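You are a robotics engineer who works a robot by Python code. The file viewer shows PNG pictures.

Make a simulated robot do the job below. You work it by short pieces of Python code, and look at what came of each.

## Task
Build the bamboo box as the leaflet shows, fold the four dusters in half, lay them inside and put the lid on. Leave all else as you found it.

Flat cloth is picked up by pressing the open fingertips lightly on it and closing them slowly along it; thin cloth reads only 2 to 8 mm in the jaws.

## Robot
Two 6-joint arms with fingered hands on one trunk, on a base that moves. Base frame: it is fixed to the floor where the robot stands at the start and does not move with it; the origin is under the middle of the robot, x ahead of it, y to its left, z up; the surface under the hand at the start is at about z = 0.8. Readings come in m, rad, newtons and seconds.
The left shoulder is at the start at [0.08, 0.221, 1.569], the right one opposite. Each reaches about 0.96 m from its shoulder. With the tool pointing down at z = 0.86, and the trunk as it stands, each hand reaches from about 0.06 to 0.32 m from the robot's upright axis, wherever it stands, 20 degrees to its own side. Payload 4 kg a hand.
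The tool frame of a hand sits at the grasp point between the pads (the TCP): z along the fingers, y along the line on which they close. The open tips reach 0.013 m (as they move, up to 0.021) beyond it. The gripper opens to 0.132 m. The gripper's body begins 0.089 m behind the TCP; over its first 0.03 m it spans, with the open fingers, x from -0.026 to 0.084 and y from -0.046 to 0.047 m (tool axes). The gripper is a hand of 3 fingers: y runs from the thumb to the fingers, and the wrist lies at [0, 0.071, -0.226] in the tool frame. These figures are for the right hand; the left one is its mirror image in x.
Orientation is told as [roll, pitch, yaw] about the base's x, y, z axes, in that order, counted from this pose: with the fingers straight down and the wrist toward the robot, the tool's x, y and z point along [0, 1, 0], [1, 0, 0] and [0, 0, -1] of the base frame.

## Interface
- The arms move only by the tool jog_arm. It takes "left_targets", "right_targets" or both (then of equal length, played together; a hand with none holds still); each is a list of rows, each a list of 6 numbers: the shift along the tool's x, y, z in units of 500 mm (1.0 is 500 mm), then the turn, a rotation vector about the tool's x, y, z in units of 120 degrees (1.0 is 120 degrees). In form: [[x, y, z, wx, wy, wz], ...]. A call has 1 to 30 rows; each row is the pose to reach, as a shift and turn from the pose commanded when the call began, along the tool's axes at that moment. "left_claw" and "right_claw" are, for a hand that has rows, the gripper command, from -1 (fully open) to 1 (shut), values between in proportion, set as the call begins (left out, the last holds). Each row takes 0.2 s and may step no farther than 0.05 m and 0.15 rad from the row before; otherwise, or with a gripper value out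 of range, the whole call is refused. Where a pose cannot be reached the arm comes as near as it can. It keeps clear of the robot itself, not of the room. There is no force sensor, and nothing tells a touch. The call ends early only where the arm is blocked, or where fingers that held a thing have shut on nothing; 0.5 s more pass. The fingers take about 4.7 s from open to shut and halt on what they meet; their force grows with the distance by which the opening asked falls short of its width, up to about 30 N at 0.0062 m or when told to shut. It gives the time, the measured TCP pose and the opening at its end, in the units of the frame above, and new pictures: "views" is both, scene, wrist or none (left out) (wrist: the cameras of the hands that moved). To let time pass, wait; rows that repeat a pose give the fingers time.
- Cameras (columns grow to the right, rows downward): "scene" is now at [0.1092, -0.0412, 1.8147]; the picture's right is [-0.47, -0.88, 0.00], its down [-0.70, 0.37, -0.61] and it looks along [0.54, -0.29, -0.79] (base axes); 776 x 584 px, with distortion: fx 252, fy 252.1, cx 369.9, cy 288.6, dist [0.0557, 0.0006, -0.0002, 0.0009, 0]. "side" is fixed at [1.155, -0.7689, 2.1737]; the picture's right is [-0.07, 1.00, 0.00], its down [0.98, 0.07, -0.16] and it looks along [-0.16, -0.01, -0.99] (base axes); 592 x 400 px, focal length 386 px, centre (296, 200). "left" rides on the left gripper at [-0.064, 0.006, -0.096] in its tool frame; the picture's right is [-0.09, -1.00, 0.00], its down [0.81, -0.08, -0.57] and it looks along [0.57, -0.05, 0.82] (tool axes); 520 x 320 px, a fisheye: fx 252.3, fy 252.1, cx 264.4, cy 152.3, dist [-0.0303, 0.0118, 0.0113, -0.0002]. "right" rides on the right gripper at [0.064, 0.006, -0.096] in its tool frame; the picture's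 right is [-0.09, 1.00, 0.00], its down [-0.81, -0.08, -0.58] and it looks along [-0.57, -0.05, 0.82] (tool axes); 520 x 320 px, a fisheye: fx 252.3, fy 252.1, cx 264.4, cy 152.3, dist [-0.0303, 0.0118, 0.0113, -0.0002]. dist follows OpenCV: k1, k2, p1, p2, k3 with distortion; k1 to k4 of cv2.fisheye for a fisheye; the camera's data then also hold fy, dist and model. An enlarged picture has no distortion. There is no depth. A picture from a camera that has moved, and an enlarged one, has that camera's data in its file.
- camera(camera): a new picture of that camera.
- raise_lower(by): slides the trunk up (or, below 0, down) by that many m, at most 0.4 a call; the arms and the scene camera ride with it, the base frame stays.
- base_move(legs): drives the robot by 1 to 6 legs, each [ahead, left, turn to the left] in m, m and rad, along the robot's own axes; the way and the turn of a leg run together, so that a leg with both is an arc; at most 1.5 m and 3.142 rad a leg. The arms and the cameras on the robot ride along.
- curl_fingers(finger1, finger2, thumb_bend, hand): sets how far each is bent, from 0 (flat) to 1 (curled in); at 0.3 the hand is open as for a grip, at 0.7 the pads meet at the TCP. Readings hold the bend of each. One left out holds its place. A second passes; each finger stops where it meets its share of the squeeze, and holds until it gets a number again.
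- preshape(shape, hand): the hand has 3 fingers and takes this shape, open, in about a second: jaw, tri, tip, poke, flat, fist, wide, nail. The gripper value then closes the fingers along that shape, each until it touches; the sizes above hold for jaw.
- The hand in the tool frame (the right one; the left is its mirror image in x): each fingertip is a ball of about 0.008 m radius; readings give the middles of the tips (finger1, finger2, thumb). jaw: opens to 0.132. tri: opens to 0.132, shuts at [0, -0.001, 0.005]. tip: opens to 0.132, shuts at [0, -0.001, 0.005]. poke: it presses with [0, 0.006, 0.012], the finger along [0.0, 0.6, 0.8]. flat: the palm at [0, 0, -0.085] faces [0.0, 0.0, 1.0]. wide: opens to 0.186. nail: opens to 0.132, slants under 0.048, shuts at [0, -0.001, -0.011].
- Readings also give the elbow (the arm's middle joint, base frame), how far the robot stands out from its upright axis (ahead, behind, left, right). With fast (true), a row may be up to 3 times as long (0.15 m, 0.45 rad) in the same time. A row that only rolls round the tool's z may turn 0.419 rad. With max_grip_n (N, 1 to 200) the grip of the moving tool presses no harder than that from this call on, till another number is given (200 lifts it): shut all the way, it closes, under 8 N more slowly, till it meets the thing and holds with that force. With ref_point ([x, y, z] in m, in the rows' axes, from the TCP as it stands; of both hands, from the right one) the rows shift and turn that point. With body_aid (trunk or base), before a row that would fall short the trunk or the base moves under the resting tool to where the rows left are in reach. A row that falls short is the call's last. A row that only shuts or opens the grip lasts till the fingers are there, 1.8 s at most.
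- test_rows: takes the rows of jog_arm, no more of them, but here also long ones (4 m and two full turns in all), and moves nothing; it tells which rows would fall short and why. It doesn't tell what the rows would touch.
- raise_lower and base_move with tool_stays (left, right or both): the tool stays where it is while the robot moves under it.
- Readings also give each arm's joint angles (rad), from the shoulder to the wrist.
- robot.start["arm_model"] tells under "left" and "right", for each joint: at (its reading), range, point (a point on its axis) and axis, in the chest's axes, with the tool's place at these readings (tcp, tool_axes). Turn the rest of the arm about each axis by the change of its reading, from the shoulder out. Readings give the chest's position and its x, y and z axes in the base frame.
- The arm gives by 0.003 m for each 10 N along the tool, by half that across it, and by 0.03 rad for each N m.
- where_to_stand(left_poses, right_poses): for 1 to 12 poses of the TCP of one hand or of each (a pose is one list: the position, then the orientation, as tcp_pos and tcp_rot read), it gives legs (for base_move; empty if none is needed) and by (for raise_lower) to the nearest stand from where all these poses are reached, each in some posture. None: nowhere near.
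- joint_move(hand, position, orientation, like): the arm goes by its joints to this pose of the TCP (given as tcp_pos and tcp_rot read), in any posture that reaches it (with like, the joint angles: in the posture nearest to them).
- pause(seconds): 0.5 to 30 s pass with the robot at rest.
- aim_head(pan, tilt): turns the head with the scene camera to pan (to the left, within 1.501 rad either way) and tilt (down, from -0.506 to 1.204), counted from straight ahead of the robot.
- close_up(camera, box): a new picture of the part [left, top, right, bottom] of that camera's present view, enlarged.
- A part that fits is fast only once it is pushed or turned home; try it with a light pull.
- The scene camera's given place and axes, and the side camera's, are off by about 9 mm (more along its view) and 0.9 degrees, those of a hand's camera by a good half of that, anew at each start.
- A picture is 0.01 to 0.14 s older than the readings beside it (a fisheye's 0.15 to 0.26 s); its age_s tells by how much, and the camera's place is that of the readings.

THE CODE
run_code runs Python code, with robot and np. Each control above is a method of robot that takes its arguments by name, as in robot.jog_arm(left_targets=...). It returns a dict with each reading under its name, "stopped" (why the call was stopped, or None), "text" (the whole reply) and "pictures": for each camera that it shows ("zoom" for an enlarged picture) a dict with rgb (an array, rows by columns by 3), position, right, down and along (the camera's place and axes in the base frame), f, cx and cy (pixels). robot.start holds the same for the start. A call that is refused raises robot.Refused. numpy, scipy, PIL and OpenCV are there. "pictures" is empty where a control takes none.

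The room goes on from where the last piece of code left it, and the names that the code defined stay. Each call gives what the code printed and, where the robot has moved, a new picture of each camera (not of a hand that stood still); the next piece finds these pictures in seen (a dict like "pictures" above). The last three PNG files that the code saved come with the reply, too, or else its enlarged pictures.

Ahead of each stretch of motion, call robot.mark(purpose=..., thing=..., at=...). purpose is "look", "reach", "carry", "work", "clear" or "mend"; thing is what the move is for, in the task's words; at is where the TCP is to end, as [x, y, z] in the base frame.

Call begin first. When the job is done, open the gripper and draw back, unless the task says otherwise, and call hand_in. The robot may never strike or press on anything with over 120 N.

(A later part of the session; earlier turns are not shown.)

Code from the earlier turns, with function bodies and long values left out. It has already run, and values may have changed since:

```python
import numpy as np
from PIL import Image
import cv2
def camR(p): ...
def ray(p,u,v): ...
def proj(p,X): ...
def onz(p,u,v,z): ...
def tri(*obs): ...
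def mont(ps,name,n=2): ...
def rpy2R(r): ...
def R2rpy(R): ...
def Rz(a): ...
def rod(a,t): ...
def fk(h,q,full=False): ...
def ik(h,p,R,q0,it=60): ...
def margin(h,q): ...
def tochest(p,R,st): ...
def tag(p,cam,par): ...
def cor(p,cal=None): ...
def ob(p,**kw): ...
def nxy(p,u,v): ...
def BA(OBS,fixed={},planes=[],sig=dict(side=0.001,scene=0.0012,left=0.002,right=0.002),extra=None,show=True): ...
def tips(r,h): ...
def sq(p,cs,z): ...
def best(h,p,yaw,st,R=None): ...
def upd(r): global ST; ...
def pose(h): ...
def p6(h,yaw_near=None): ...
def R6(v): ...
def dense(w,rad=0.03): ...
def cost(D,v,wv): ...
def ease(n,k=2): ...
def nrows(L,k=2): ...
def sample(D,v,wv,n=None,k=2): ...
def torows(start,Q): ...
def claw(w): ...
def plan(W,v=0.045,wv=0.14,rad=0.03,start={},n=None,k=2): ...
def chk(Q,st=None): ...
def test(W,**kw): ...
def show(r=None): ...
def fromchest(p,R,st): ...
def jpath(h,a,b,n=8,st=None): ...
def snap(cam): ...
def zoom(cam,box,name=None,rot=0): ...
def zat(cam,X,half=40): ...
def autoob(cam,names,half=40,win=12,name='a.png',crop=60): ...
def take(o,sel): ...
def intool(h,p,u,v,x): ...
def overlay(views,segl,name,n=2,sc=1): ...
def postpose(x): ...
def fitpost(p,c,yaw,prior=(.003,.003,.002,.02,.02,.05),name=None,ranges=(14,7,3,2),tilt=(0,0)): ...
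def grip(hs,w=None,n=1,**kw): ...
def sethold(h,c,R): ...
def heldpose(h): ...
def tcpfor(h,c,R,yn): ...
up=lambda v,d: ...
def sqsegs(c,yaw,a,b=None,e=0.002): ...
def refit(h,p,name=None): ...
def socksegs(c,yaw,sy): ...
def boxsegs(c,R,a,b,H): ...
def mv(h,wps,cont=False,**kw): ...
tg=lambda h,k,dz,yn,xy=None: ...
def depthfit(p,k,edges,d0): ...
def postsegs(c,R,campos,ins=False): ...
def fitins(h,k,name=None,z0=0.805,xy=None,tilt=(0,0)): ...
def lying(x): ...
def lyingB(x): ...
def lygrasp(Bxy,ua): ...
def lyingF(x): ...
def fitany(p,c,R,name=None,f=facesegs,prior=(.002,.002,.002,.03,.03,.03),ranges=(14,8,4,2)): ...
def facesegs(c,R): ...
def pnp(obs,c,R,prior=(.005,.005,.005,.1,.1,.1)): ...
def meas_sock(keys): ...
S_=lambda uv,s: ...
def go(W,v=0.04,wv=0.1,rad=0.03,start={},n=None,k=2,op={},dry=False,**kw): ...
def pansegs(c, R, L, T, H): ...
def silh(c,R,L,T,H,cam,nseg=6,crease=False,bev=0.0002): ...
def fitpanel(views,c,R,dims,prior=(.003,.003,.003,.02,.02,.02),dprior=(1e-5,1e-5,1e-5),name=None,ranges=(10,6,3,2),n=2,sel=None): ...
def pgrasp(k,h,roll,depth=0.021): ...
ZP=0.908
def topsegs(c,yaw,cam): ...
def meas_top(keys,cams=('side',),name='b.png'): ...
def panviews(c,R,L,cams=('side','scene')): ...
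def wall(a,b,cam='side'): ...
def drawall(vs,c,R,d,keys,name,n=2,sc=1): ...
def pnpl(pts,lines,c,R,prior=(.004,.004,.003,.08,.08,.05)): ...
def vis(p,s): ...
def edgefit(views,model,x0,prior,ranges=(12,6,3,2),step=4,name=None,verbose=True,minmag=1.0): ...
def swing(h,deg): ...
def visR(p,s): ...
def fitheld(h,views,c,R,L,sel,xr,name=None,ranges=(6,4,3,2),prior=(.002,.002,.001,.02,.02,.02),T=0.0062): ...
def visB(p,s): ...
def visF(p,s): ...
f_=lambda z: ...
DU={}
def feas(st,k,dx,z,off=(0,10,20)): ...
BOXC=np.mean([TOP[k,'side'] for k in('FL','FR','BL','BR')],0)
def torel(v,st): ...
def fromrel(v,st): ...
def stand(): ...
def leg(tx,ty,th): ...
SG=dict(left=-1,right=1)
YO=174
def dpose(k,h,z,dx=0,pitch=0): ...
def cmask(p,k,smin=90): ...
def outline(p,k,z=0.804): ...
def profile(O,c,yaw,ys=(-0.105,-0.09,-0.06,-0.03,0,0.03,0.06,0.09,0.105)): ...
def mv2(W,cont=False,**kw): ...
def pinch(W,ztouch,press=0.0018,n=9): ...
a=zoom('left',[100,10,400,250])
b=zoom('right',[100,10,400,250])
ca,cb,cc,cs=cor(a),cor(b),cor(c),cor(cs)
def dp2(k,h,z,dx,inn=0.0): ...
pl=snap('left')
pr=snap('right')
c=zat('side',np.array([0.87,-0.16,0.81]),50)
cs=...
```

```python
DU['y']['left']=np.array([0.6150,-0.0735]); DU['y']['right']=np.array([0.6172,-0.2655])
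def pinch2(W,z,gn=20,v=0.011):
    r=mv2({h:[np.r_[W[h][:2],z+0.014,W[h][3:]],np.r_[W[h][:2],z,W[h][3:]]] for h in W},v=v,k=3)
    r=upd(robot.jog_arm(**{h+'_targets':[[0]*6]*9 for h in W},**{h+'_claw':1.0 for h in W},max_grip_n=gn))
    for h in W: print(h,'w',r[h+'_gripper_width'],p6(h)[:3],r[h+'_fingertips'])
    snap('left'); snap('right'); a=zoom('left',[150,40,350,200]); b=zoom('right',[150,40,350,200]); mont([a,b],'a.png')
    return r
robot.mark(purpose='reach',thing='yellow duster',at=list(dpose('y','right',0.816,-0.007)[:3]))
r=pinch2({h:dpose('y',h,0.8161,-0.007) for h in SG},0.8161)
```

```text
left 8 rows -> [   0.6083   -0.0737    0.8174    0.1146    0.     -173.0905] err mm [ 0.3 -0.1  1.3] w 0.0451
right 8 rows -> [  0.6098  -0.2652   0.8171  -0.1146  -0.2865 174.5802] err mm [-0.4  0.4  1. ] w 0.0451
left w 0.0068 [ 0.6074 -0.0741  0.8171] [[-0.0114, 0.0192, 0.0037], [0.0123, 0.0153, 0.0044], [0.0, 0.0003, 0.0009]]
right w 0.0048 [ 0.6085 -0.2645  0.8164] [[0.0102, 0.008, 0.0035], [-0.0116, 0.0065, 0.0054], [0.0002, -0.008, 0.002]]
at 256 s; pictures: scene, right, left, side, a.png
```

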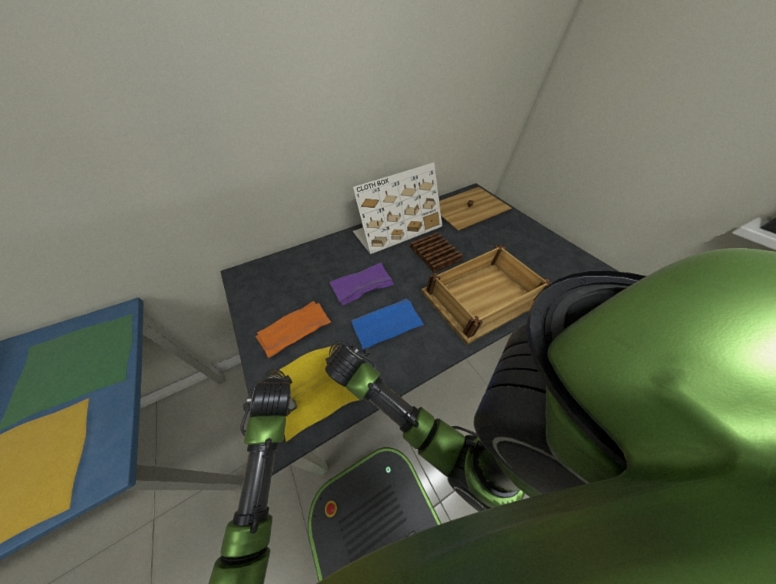

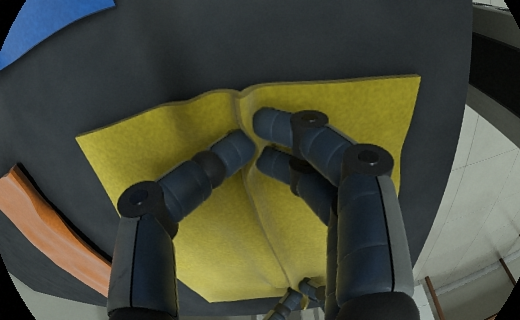

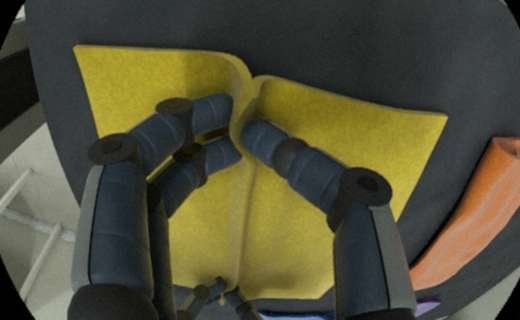

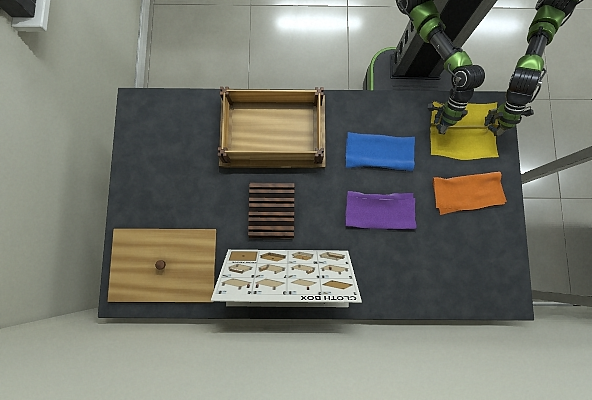

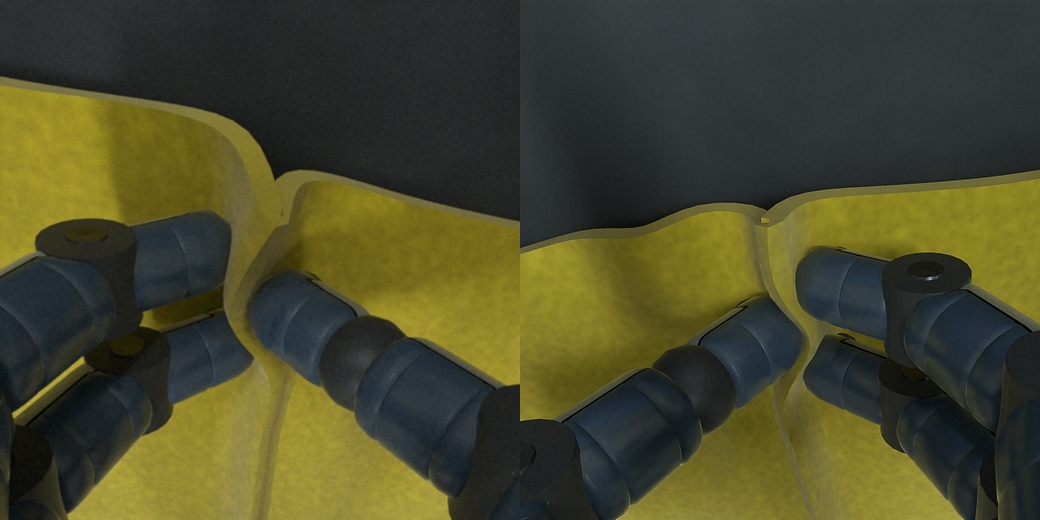

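```python
robot.mark(purpose='work',thing='yellow duster',at=list(dpose('y','right',0.945,-0.02)[:3]))
r=mv2({h:[dp2('y',h,0.85,-0.008,0.001),dp2('y',h,0.945,-0.02,0.002)] for h in SG},v=0.014,k=3,cont=True)
pl=snap('left'); pr=snap('right')
a=zoom('left',[100,10,400,250]); b=zoom('right',[100,10,400,250]); mont([a,b],'a.png')
snap('scene'); cs=zat('scene',np.array([0.6,-0.17,0.87]),50); Image.fromarray(cs['rgb']).save('b.png')
snap('side'); c=zat('side',np.array([0.6,-0.17,0.87]),50); Image.fromarray(c['rgb']).save('c.png')
```

```text
left 13 rows -> [   0.5955   -0.0759    0.9451    0.1146   -0.1146 -173.0905] err mm [ 0.5 -0.2  0.1] w 0.0066
right 13 rows -> [  0.5971  -0.2634   0.9451  -0.1146  -0.2865 174.6948] err mm [-0.1  0.3  0.1] w 0.0044
at 261 s; pictures: scene, right, left, side, a.png, b.png, c.png
```

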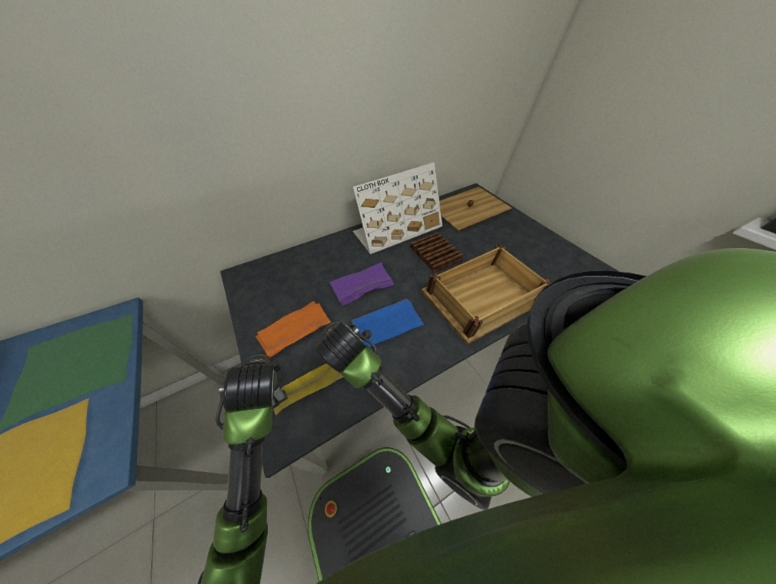

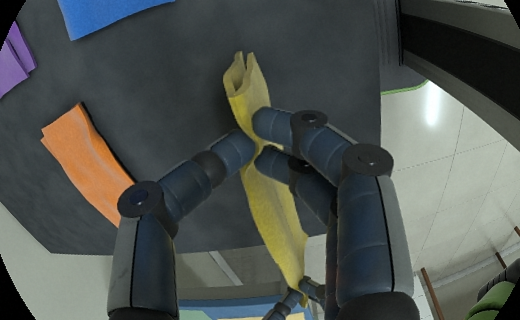

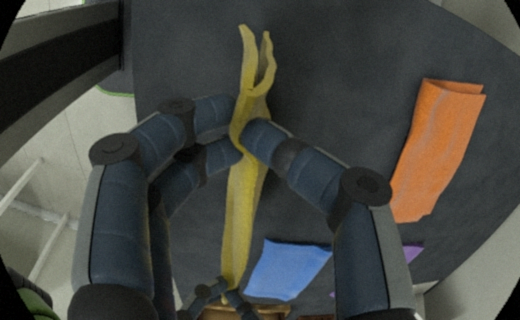

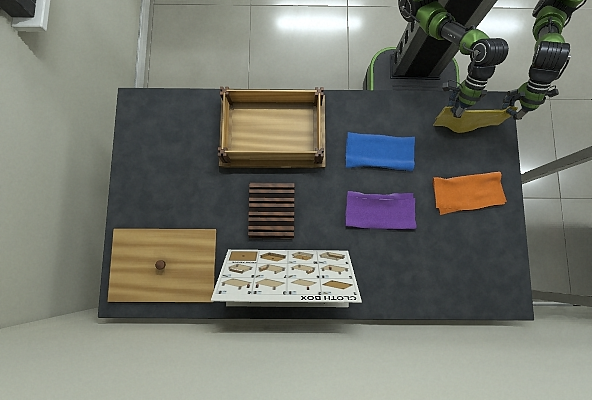

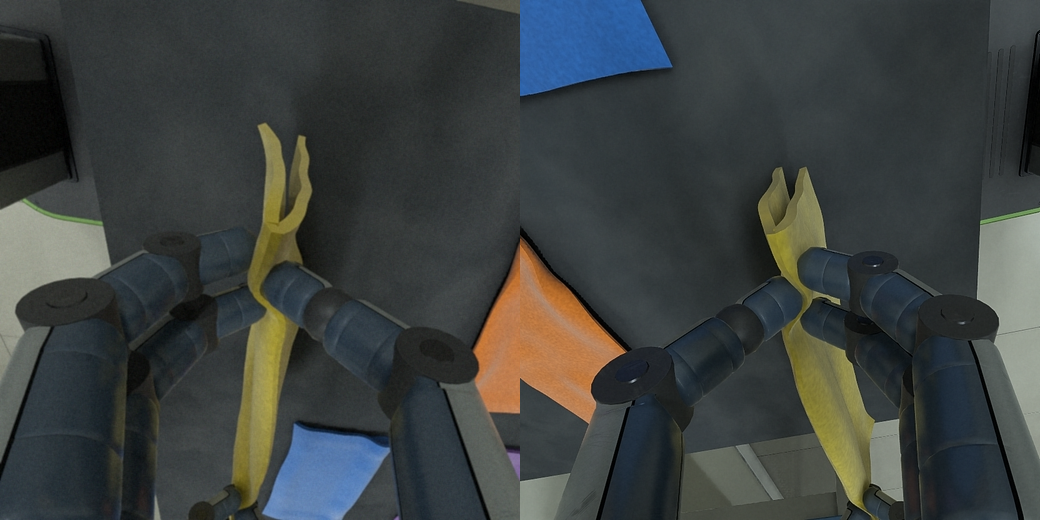

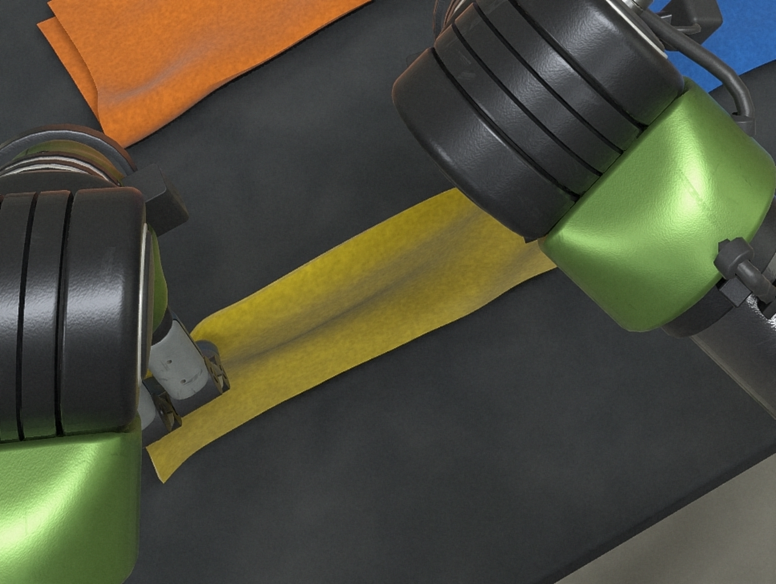

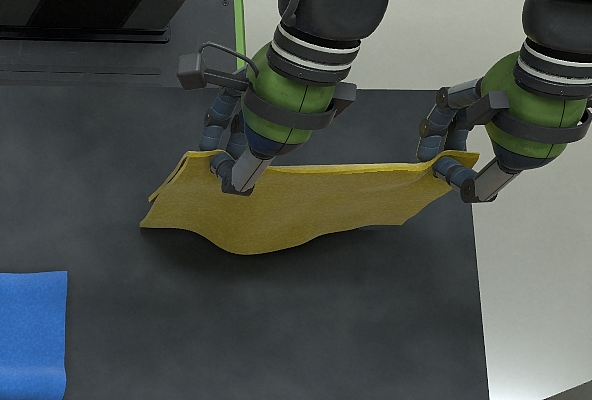

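```python
robot.mark(purpose='work',thing='yellow duster',at=list(dpose('y','right',0.826,0.12)[:3]))
r=mv2({h:[dp2('y',h,0.925,0.005,0.002),dp2('y',h,0.85,0.078,0.002),dp2('y',h,0.826,0.12,0.002)] for h in SG},v=0.014,k=3,rad=0.02)
snap('scene'); snap('side')
c=zat('scene',np.array([0.68,-0.17,0.81]),50); Image.fromarray(c['rgb']).save('a.png')
c=zat('side',np.array([0.68,-0.17,0.81]),50); Image.fromarray(c['rgb']).save('b.png')
```

```text
left 16 rows -> [   0.7342   -0.075     0.826     0.1146   -0.2292 -173.6062] err mm [-0.8 -0.6  0. ] w 0.0066
right 16 rows -> [  0.7376  -0.2625   0.8262   0.1146   0.     174.6948] err mm [ 0.4 -0.1  0.2] w 0.0044
at 265 s; pictures: scene, right, left, side, a.png, b.png
```

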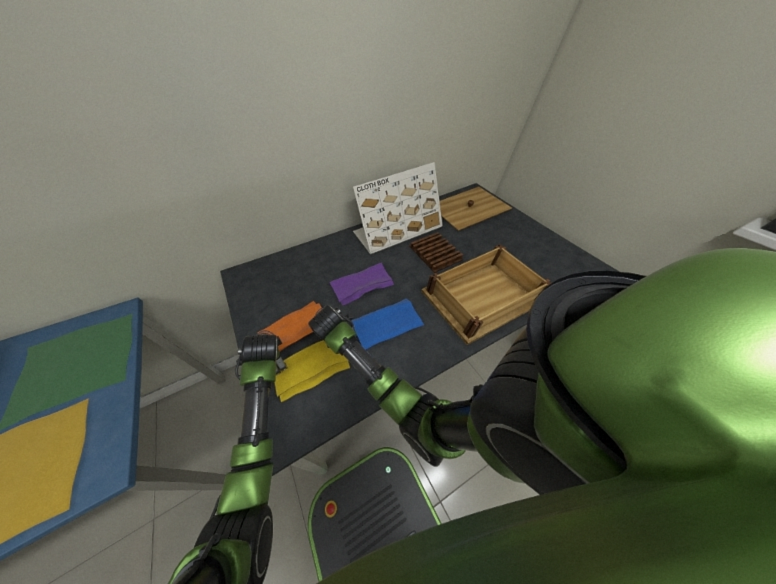

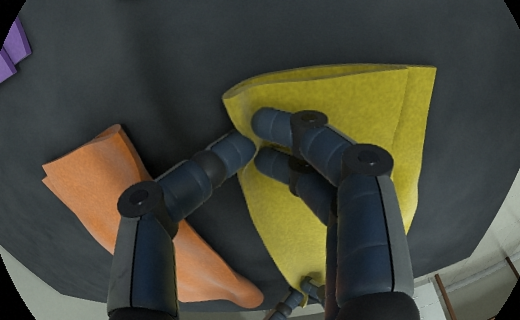

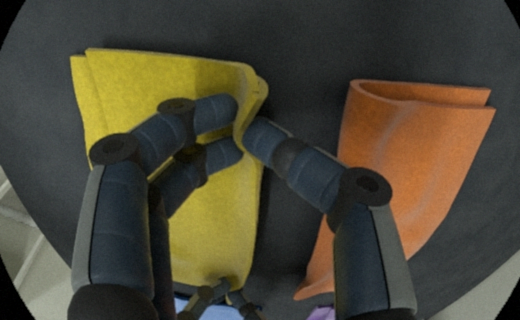

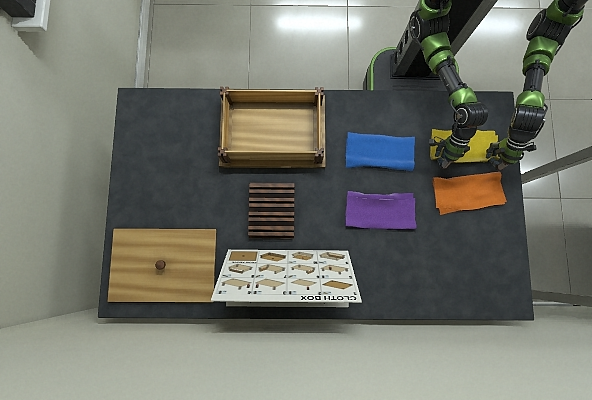

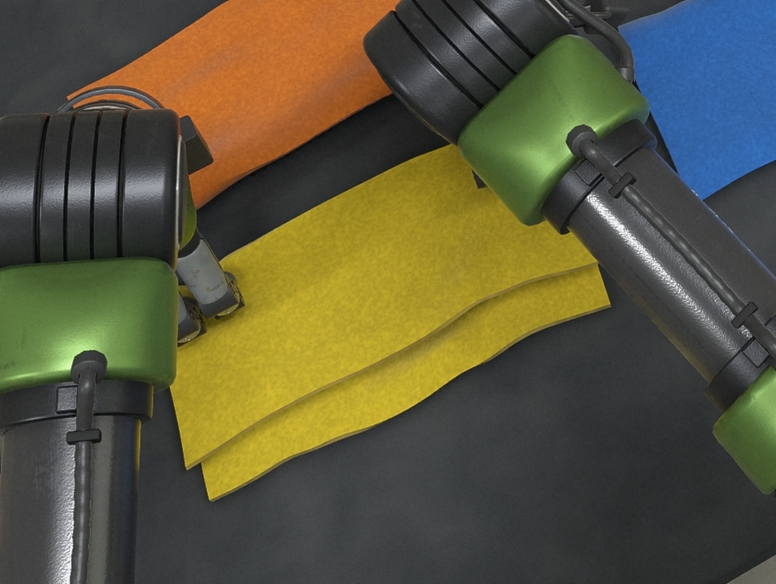

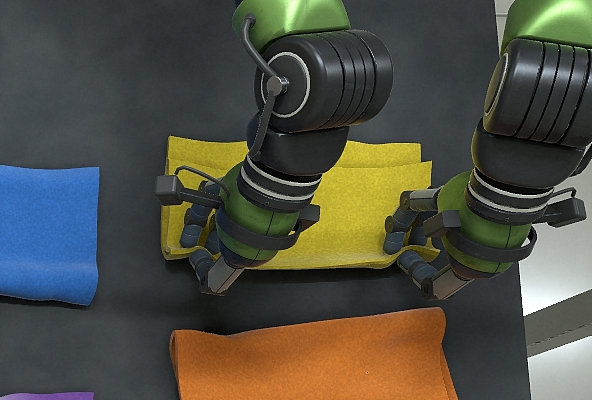

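```python
show()
DU['box']['left']=np.array(BOXC[:2])+0.094*Rz(np.radians(3.75))[:2,1]; DU['box']['right']=np.array(BOXC[:2])-0.094*Rz(np.radians(3.75))[:2,1]
print(DU['box'])
def marg(st,k,poses):
    m=[]
    for dx,z in poses:
        mm=[]
        for h in SG:
            v=dpose(k,h,z,dx); mm.append(best(h,v[:3],v[5],st)[0])
        m.append(min(mm))
    return np.round(m,2)
PB=[(-0.06,1.075),(-0.08,0.95),(0.03,0.845),(0.06,1.075),(0.08,0.96),(-0.03,0.85)]
for cz in (1.39,1.45,1.50,1.55):
    for x in (0.08,0.15,0.22):
        st=(x,-0.8755-(0.6744-x)*0.0655,0.0655,cz); print(cz,x,marg(st,'box',PB))
```

```text
t 264.9 stopped None
left [ 0.7342 -0.075   0.826 ] [   0.11   -0.23 -173.61] w 0.0066 q [-0.34, 0.106, 0.0, 1.667, -0.283, -1.133, -2.7]
right [ 0.7376 -0.2625  0.8262] [  0.11   0.   174.69] w 0.0044 q [-0.316, 0.084, 0.0, 1.695, -0.316, -1.15, -2.653]
{'c': array([ 0.6744, -0.8755]), 'yaw': 3.75, 'left': array([ 0.6682, -0.7817]), 'right': array([ 0.6805, -0.9693])}
1.39 0.08 [0.13 0.24 0.28 0.13 0.19 0.3 ]
1.39 0.15 [0.09 0.29 0.31 0.13 0.2  0.35]
1.39 0.22 [0.01 0.18 0.36 0.13 0.22 0.43]
1.45 0.08 [0.18 0.29 0.34 0.16 0.23 0.35]
1.45 0.15 [0.21 0.36 0.36 0.17 0.24 0.41]
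1.45 0.22 [0.11 0.31 0.42 0.19 0.27 0.5 ]
1.5 0.08 [0.22 0.34 0.4  0.19 0.27 0.41]
1.5 0.15 [0.26 0.41 0.42 0.2  0.28 0.47]
1.5 0.22 [0.19 0.44 0.49 0.23 0.31 0.57]
1.55 0.08 [0.26 0.39 0.51 0.22 0.32 0.49]
1.55 0.15 [0.31 0.47 0.51 0.24 0.33 0.55]
1.55 0.22 [0.29 0.58 0.57 0.27 0.36 0.65]
at 265 s; pictures: none, as the robot has not moved
```

```python
SX=(0.12,-0.912,0.0655,1.45)
robot.mark(purpose='carry',thing='yellow duster',at=list(dpose('box','right',0.845,0.03)[:3]))
r=mv2({h:[dp2('y',h,0.87,0.10,0.002),dp2('y',h,0.94,0.07,0.002),dp2('y',h,1.015,0.07,0.002)] for h in SG},v=0.022,k=3,rad=0.03)
r=upd(robot.raise_lower(by=0.06)); show()
pl=snap('left'); pr=snap('right')
a=zoom('left',[100,10,400,250]); b=zoom('right',[100,10,400,250]); mont([a,b],'a.png')
```

```text
left 12 rows -> [   0.6855   -0.0751    1.0145   -0.1719    0.1146 -173.7208] err mm [ 0.5 -0.2 -0.5] w 0.0066
right 12 rows -> [  0.6866  -0.2625   1.0148  -0.1146   0.1146 174.4084] err mm [-0.6  0.4 -0.2] w 0.0044
t 269.4 stopped None
left [ 0.6849 -0.0753  1.0738] [  -0.17    0.11 -173.61] w 0.0066 q [-0.384, 0.175, 0.0, 2.173, -0.29, -1.693, -2.826]
right [ 0.686  -0.2629  1.0741] [ -0.11   0.11 174.41] w 0.0044 q [-0.365, 0.152, 0.0, 2.204, -0.321, -1.712, -2.786]
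at 271 s; pictures: scene, right, left, side, a.png
```

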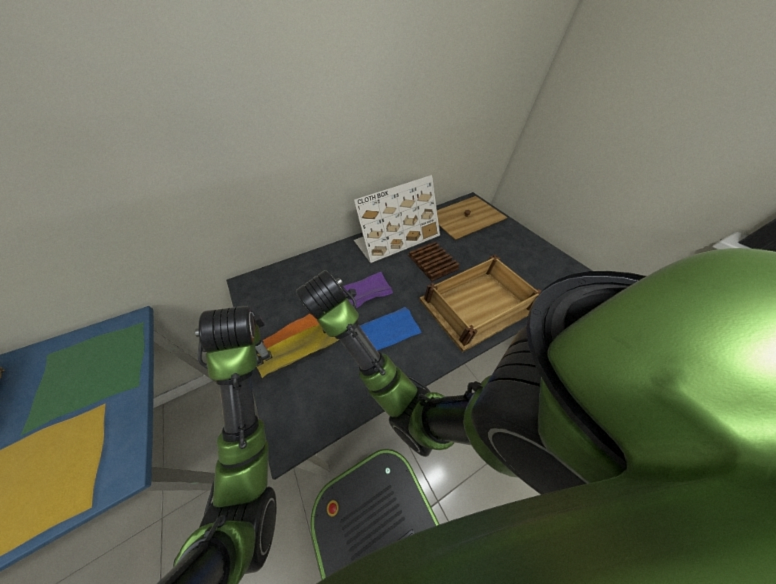

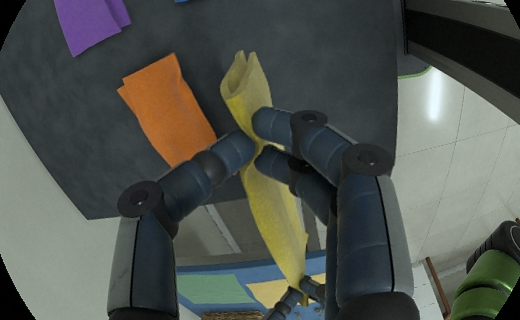

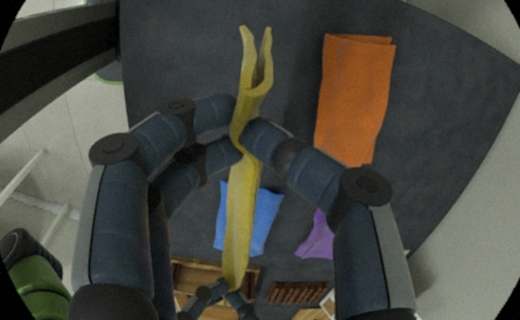

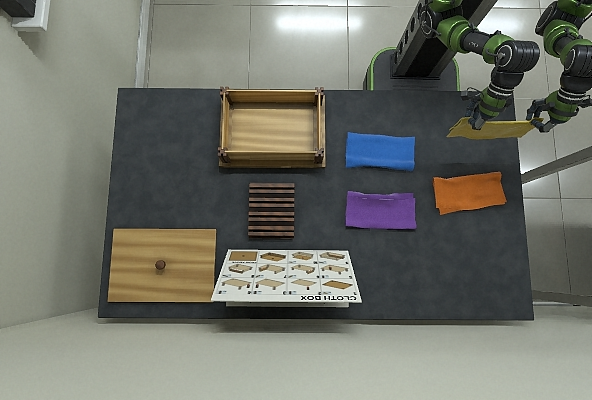

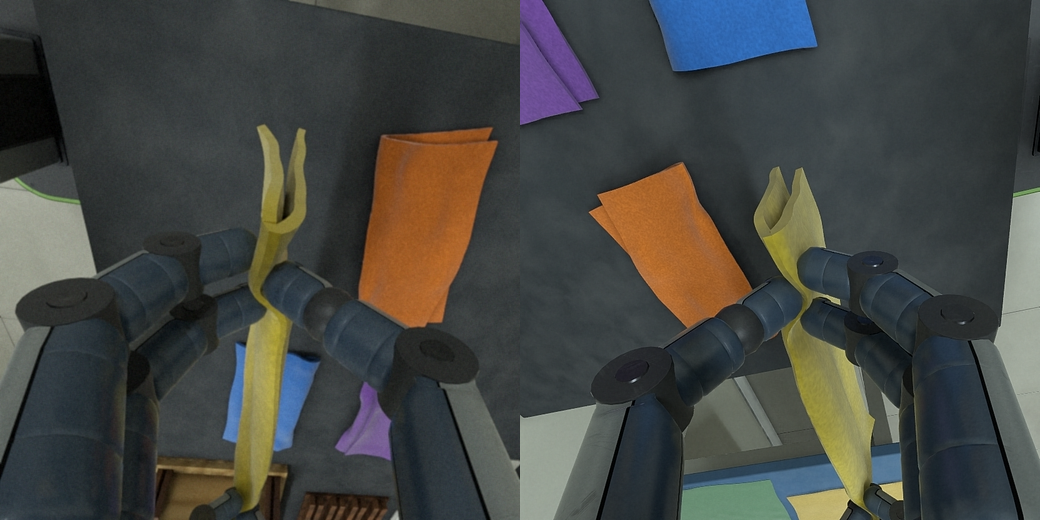

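```python
def base_for(target,yaw_deg):
    L,R=p6('left')[:2],p6('right')[:2]; m=(L+R)/2; d=L-R; ya=np.arctan2(d[1],d[0])-np.pi/2
    st=stand(); dth=np.radians(yaw_deg)-ya; b=np.array(target)-Rz(dth)[:2,:2]@(m-np.array(st[:2]))
    return (b[0],b[1],st[2]+dth)
bx=Rz(np.radians(3.75))[:2,0]; by=Rz(np.radians(3.75))[:2,1]; BC=np.array(BOXC[:2])
T=base_for(BC-0.05*bx,3.75); print(T,marg((*T,1.45),'box',PB))
r=upd(robot.base_move(legs=[leg(*T)])); print(r['stopped'],stand()); show()
```

```text
(np.float64(0.1336876776021414), np.float64(-0.9232764912889054), np.float64(0.10510046620948965)) [0.18 0.31 0.33 0.15 0.22 0.36]
None (0.1289, -0.916, np.float64(0.09273316426775793), 1.4502)
t 275.8 stopped None
left [ 0.6151 -0.784   1.075 ] [  -0.23    0.11 -171.03] w 0.0066 q [-0.386, 0.176, 0.0, 2.175, -0.29, -1.695, -2.827]
right [ 0.6252 -0.9712  1.0748] [ -0.17   0.11 177.1 ] w 0.0044 q [-0.365, 0.154, 0.0, 2.206, -0.321, -1.714, -2.786]
at 276 s; pictures: scene, right, left, side
```

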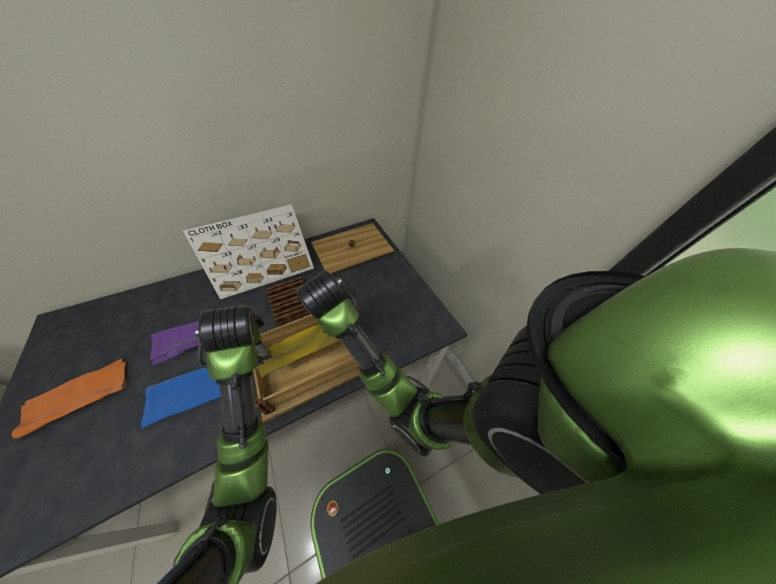

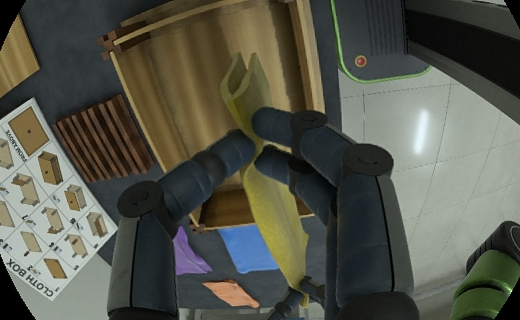

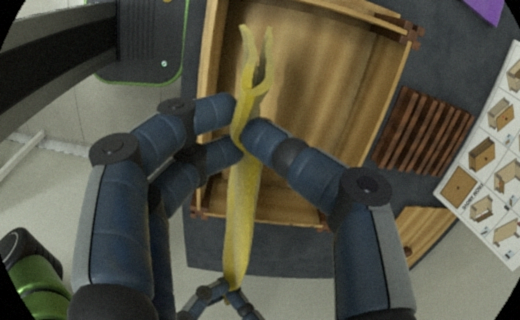

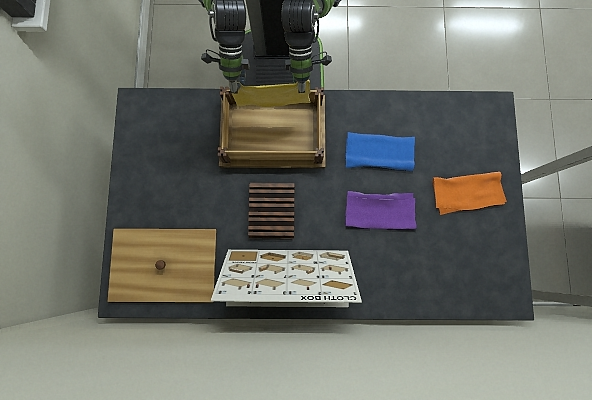

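```python
pl=snap('left'); pr=snap('right'); snap('scene'); snap('side')
def rect(c,hx,hy,z,yaw=3.75):
    Rm=Rz(np.radians(yaw))[:2,:2]; P=[np.r_[np.array(c)+Rm@np.array([a*hx,b*hy]),z] for a,b in((1,1),(1,-1),(-1,-1),(-1,1))]
    return [(P[i],P[(i+1)%4]) for i in range(4)]
def draw(p,segs,col=(0,255,0)):
    im=p['rgb'].copy(); c=cor(p)
    for A,B in segs:
        pts=np.array([proj(c,A+(B-A)*t)[0] for t in np.linspace(0,1,20)])
        cv2.polylines(im,[np.round(pts*16).astype(np.int32)],False,col,1,cv2.LINE_AA,4)
    return im
a=zoom('left',[150,0,450,250]); b=zoom('right',[70,0,370,250])
sg=rect(BC,0.107,0.162,ZP)
mont([draw(a,sg),draw(b,sg)],'a.png')
s=zat('scene',np.r_[BC,0.9],75); Image.fromarray(draw(s,sg)).save('b.png')
# finger joints in tool frame from the hand camera: middle joints
for h,p,pts in(('right',pr,[(140,197),(368,158),(310,120),(207,163)]),('left',pl,[(367,186),(113,150),(176,106),(288,153)])):
    c=cor(p); v=p6(h); Rm=R6(v)
    for u,w in pts:
        P1=onz(c,u,w,v[2]); o=c['position']; d=Rm.T@(P1-o); o=Rm.T@(o-v[:3])
        out=[]
        for xx in (0.009,0.021):
            xx*=SG[h]; t=(xx-o[0])/d[0]; out.append((o+t*d).round(3))
        print(h,(u,w),out)
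```

```text
right (140, 197) [array([ 0.009, -0.044, -0.037]), array([ 0.021, -0.033, -0.05 ])]
right (368, 158) [array([ 0.009,  0.046, -0.024]), array([ 0.021,  0.039, -0.039])]
right (310, 120) [array([0.009, 0.028, 0.01 ]), array([ 0.021,  0.024, -0.012])]
right (207, 163) [array([ 0.009, -0.019, -0.019]), array([ 0.021, -0.013, -0.035])]
left (367, 186) [array([-0.009, -0.036, -0.038]), array([-0.021, -0.027, -0.052])]
left (113, 150) [array([-0.009,  0.057, -0.029]), array([-0.021,  0.045, -0.044])]
left (176, 106) [array([-0.009,  0.042,  0.01 ]), array([-0.021,  0.033, -0.014])]
left (288, 153) [array([-0.009, -0.01 , -0.022]), array([-0.021, -0.006, -0.039])]
at 276 s; pictures: a.png, b.png
```

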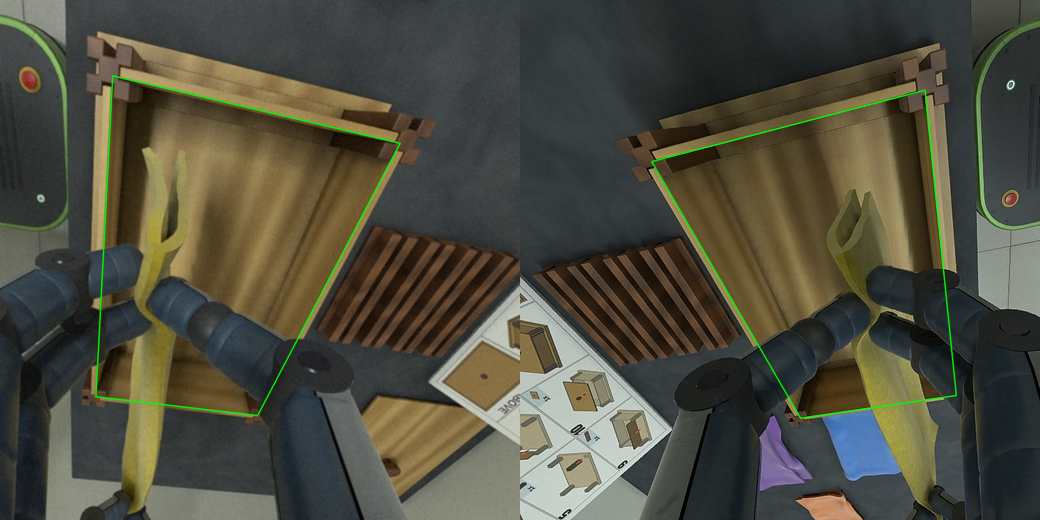

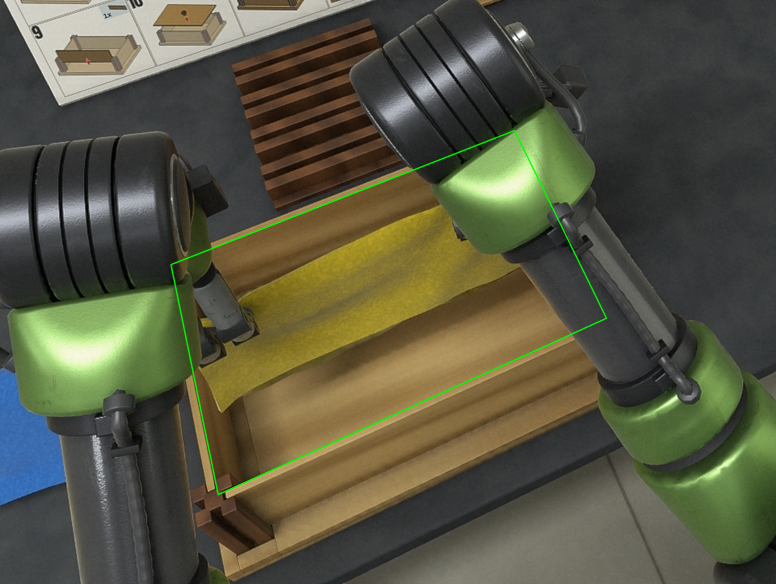

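```python
def bpose(h,dx,z,half,dy=0.0,pitch=0):
    return np.r_[BC+dx*bx+(dy-SG[h]*half)*by,z,0,pitch,3.75+SG[h]*YO]
def halfsep(): return np.linalg.norm((p6('left')-p6('right'))[:2])/2
hs=halfsep(); print(hs)
robot.mark(purpose='carry',thing='yellow duster',at=list(bpose('right',0.04,0.845,hs)[:3]))
path=[(-0.062,1.02),(-0.085,0.968),(-0.066,0.945),(0.002,0.872),(0.04,0.845)]
r=mv2({h:[bpose(h,dx,z,hs) for dx,z in path] for h in SG},v=0.015,k=3,rad=0.015)
snap('scene'); snap('side')
c=zat('scene',np.r_[BC,0.83],65); Image.fromarray(c['rgb']).save('a.png')
c=zat('side',np.r_[BC,0.83],55); Image.fromarray(c['rgb']).save('b.png')
```

```text
0.09373613230766455
left 22 rows -> [   0.7083   -0.7786    0.8457   -0.1719    0.     -170.5122] err mm [0.2 0.7 0.7] w 0.0066
right 22 rows -> [  0.7204  -0.9658   0.8455  -0.1146   0.     177.6169] err mm [0.  0.6 0.5] w 0.0044
at 281 s; pictures: scene, right, left, side, a.png, b.png
```

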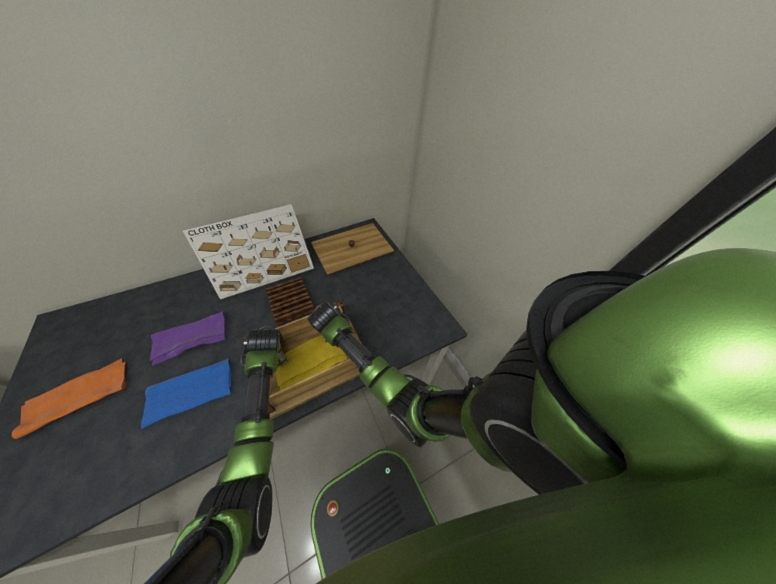

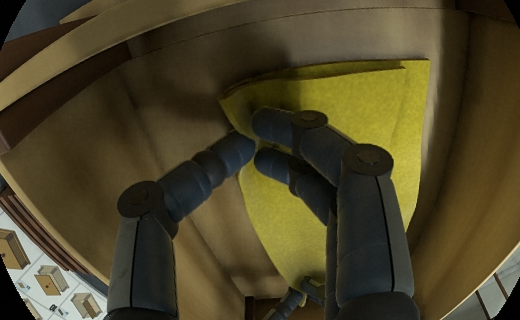

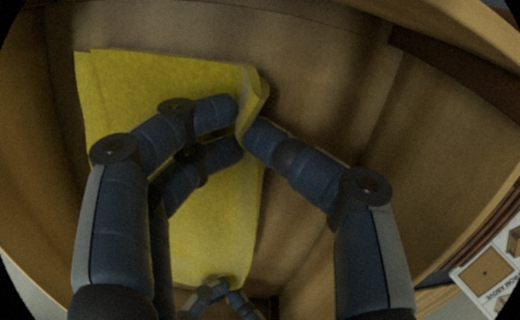

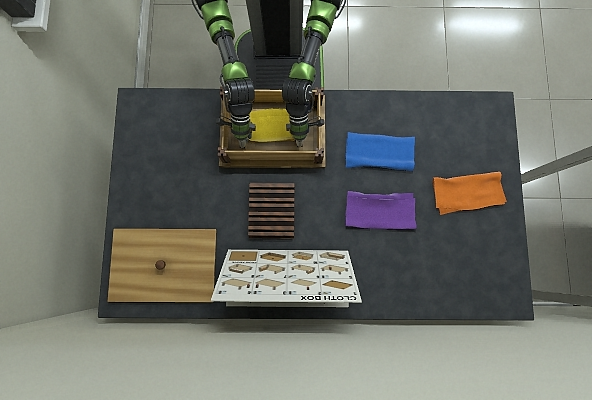

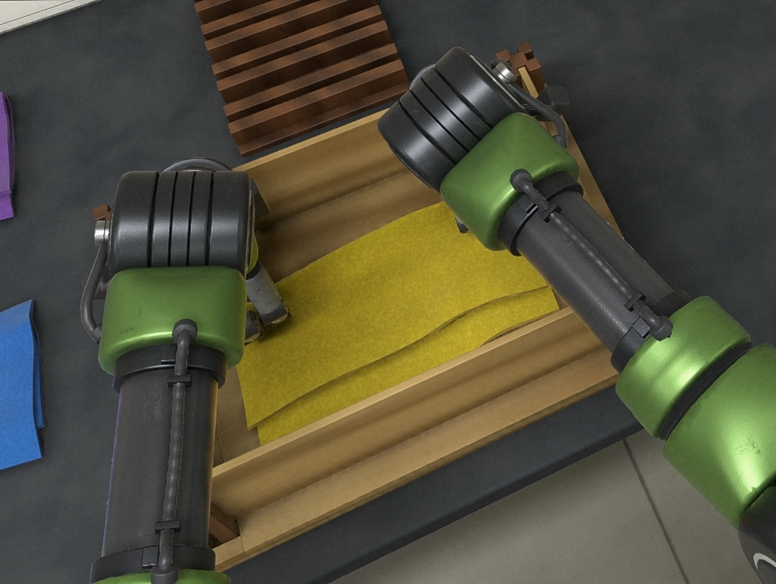

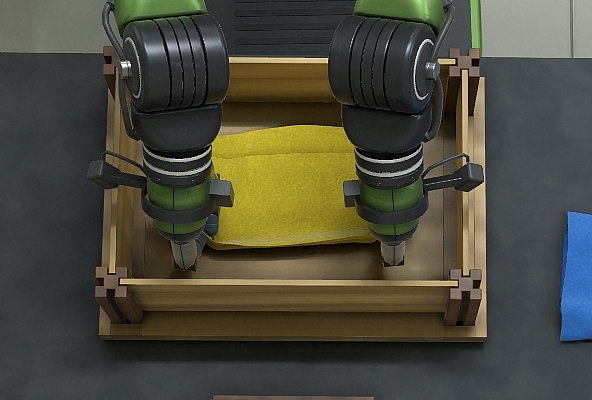

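```python
robot.mark(purpose='clear',thing='yellow duster',at=list(bpose('right',0.035,0.97,hs)[:3]))
r=grip(['left','right'],0.03)
r=mv2({h:[bpose(h,0.036,0.885,hs),bpose(h,0.036,0.975,hs)] for h in SG},v=0.028,k=2,rad=0.015)
snap('scene'); snap('side'); pl=snap('left'); pr=snap('right')
c=zat('scene',np.r_[BC,0.83],65); Image.fromarray(c['rgb']).save('a.png')
vb=zat('side',np.r_[0.73,-0.48,0.81],30); Image.fromarray(vb['rgb']).save('b.png')
vs=zat('scene',np.r_[0.73,-0.48,0.81],42); Image.fromarray(vs['rgb']).save('c.png')
```

```text
left w 0.0301 [   0.708    -0.7782    0.8452   -0.1719    0.1146 -170.3976] [[-0.0124, 0.0224, 0.0065], [0.0127, 0.0233, 0.0051], [-0.0004, -0.0252, 0.0041]] None
right w 0.031 [  0.7201  -0.9664   0.8451  -0.1146   0.1146 177.6169] [[0.0122, 0.0228, 0.0046], [-0.0125, 0.0229, 0.0052], [0.0003, -0.025, 0.0045]] None
left 7 rows -> [   0.7041   -0.7798    0.9748    0.1719   -0.1719 -169.9966] err mm [-0.  -0.2 -0.2] w 0.0301
right 7 rows -> [  0.7165  -0.966    0.9743   0.1146   0.     177.9034] err mm [ 0.1  0.7 -0.7] w 0.0308
at 284 s; pictures: scene, right, left, side, a.png, b.png, c.png
```

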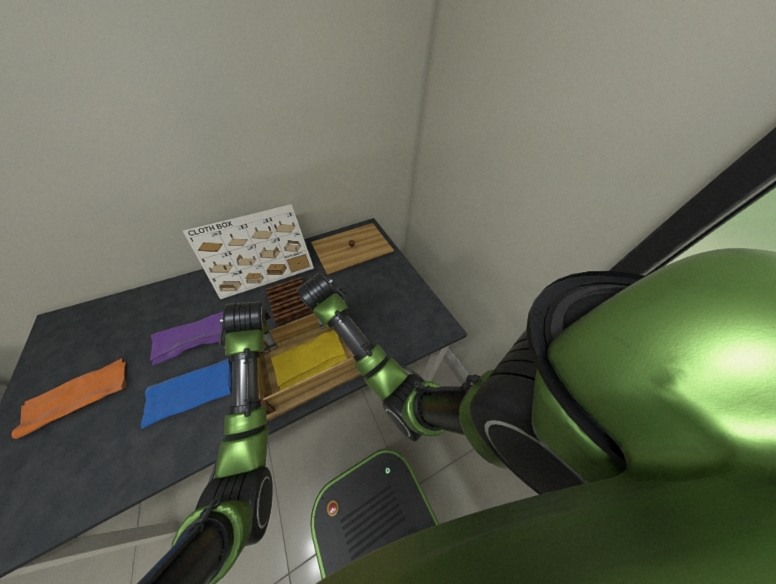

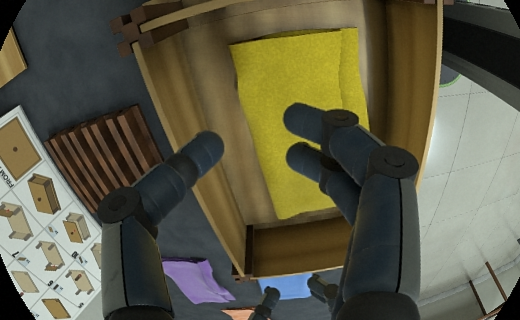

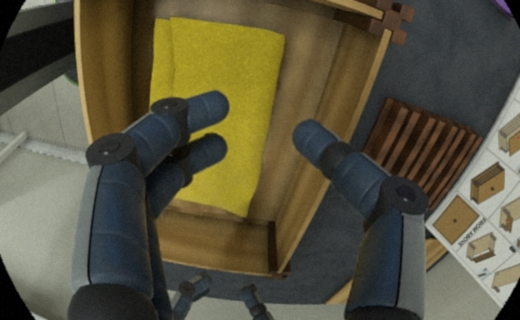

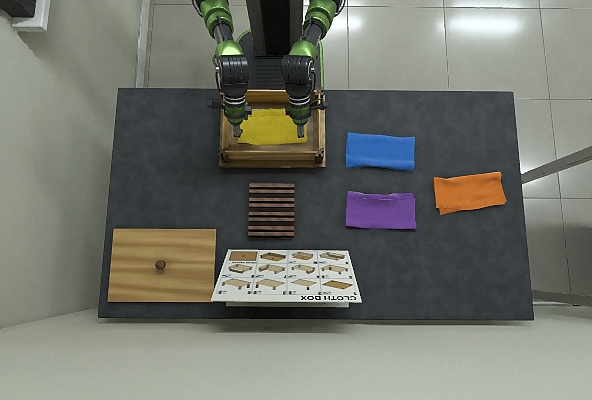

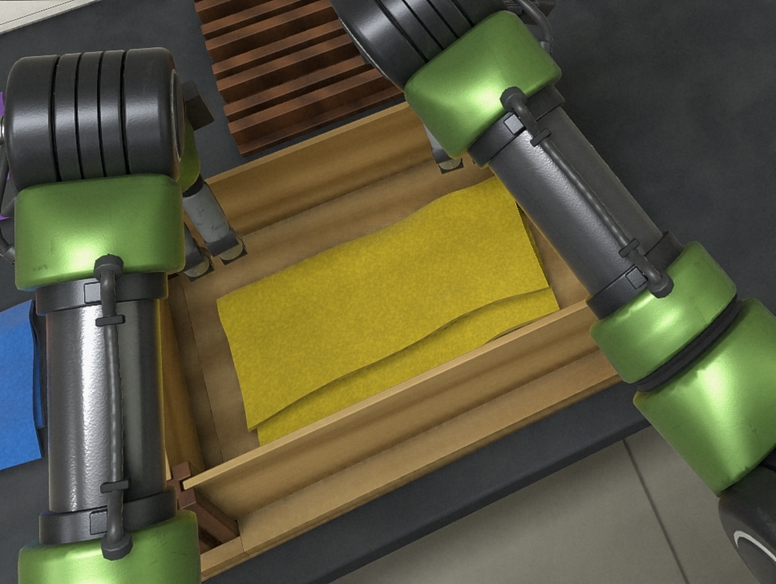

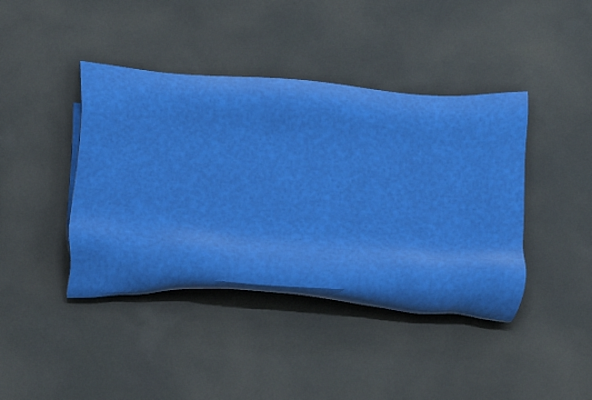

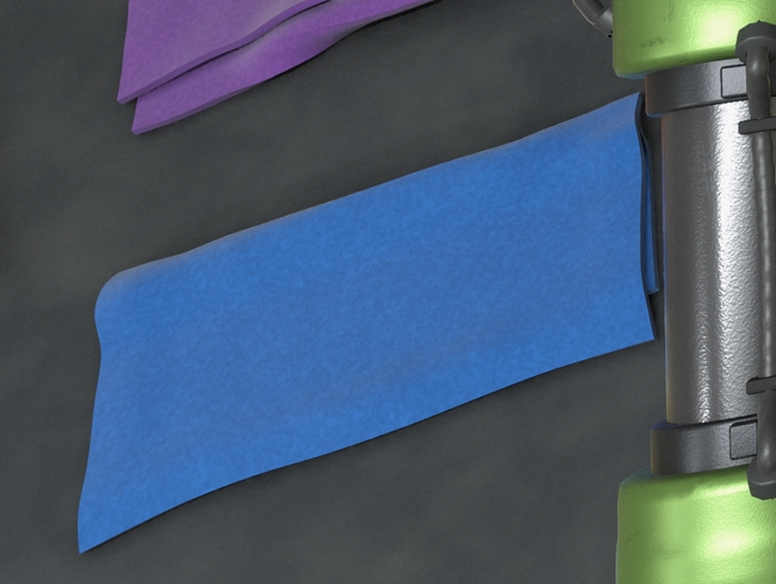

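```python
OL={}
for k,X in (('b',(0.73,-0.48)),('p',(0.94,-0.47)),('o',(0.86,-0.17))):
    v=zat('side',np.r_[X,0.81],30); O=outline(v,k,0.809); OL[k]=O
    print(k,'y range',O[:,1].min().round(4),O[:,1].max().round(4))
    for y in np.linspace(O[:,1].min()+0.008,O[:,1].max()-0.008,11):
        s=O[abs(O[:,1]-y)<0.002,0]; print('   y %.3f x %.4f..%.4f'%(y,s.min(),s.max()))
```

```text
b y range -0.6037 -0.3509
   y -0.596 x 0.6591..0.7950
   y -0.572 x 0.6609..0.7910
   y -0.548 x 0.6626..0.7876
   y -0.525 x 0.6625..0.7837
   y -0.501 x 0.6614..0.7831
   y -0.477 x 0.6614..0.7835
   y -0.454 x 0.6622..0.7851
   y -0.430 x 0.6644..0.7880
   y -0.406 x 0.6650..0.7898
   y -0.383 x 0.6633..0.7896
   y -0.359 x 0.6598..0.7909
p y range -0.5928 -0.3406
   y -0.585 x 0.8807..1.0064
   y -0.561 x 0.8828..1.0059
   y -0.538 x 0.8885..1.0094
   y -0.514 x 0.8882..1.0100
   y -0.490 x 0.8860..1.0089
   y -0.467 x 0.8851..1.0078
   y -0.443 x 0.8854..1.0061
   y -0.419 x 0.8776..1.0044
   y -0.396 x 0.8759..1.0033
   y -0.372 x 0.8726..1.0011
   y -0.349 x 0.8890..0.9989
o y range -0.2807 -0.0202
   y -0.273 x 0.8089..0.9172
   y -0.248 x 0.8106..0.9422
   y -0.224 x 0.8126..0.9340
   y -0.199 x 0.8031..0.9269
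   y -0.175 x 0.7974..0.9203
   y -0.150 x 0.7918..0.9180
   y -0.126 x 0.7872..0.9124
   y -0.102 x 0.7844..0.9059
   y -0.077 x 0.7804..0.8982
   y -0.053 x 0.7764..0.8915
   y -0.028 x 0.8460..0.8876
at 284 s; pictures: 835_zoom.png, 836_zoom.png, 837_zoom.png
```

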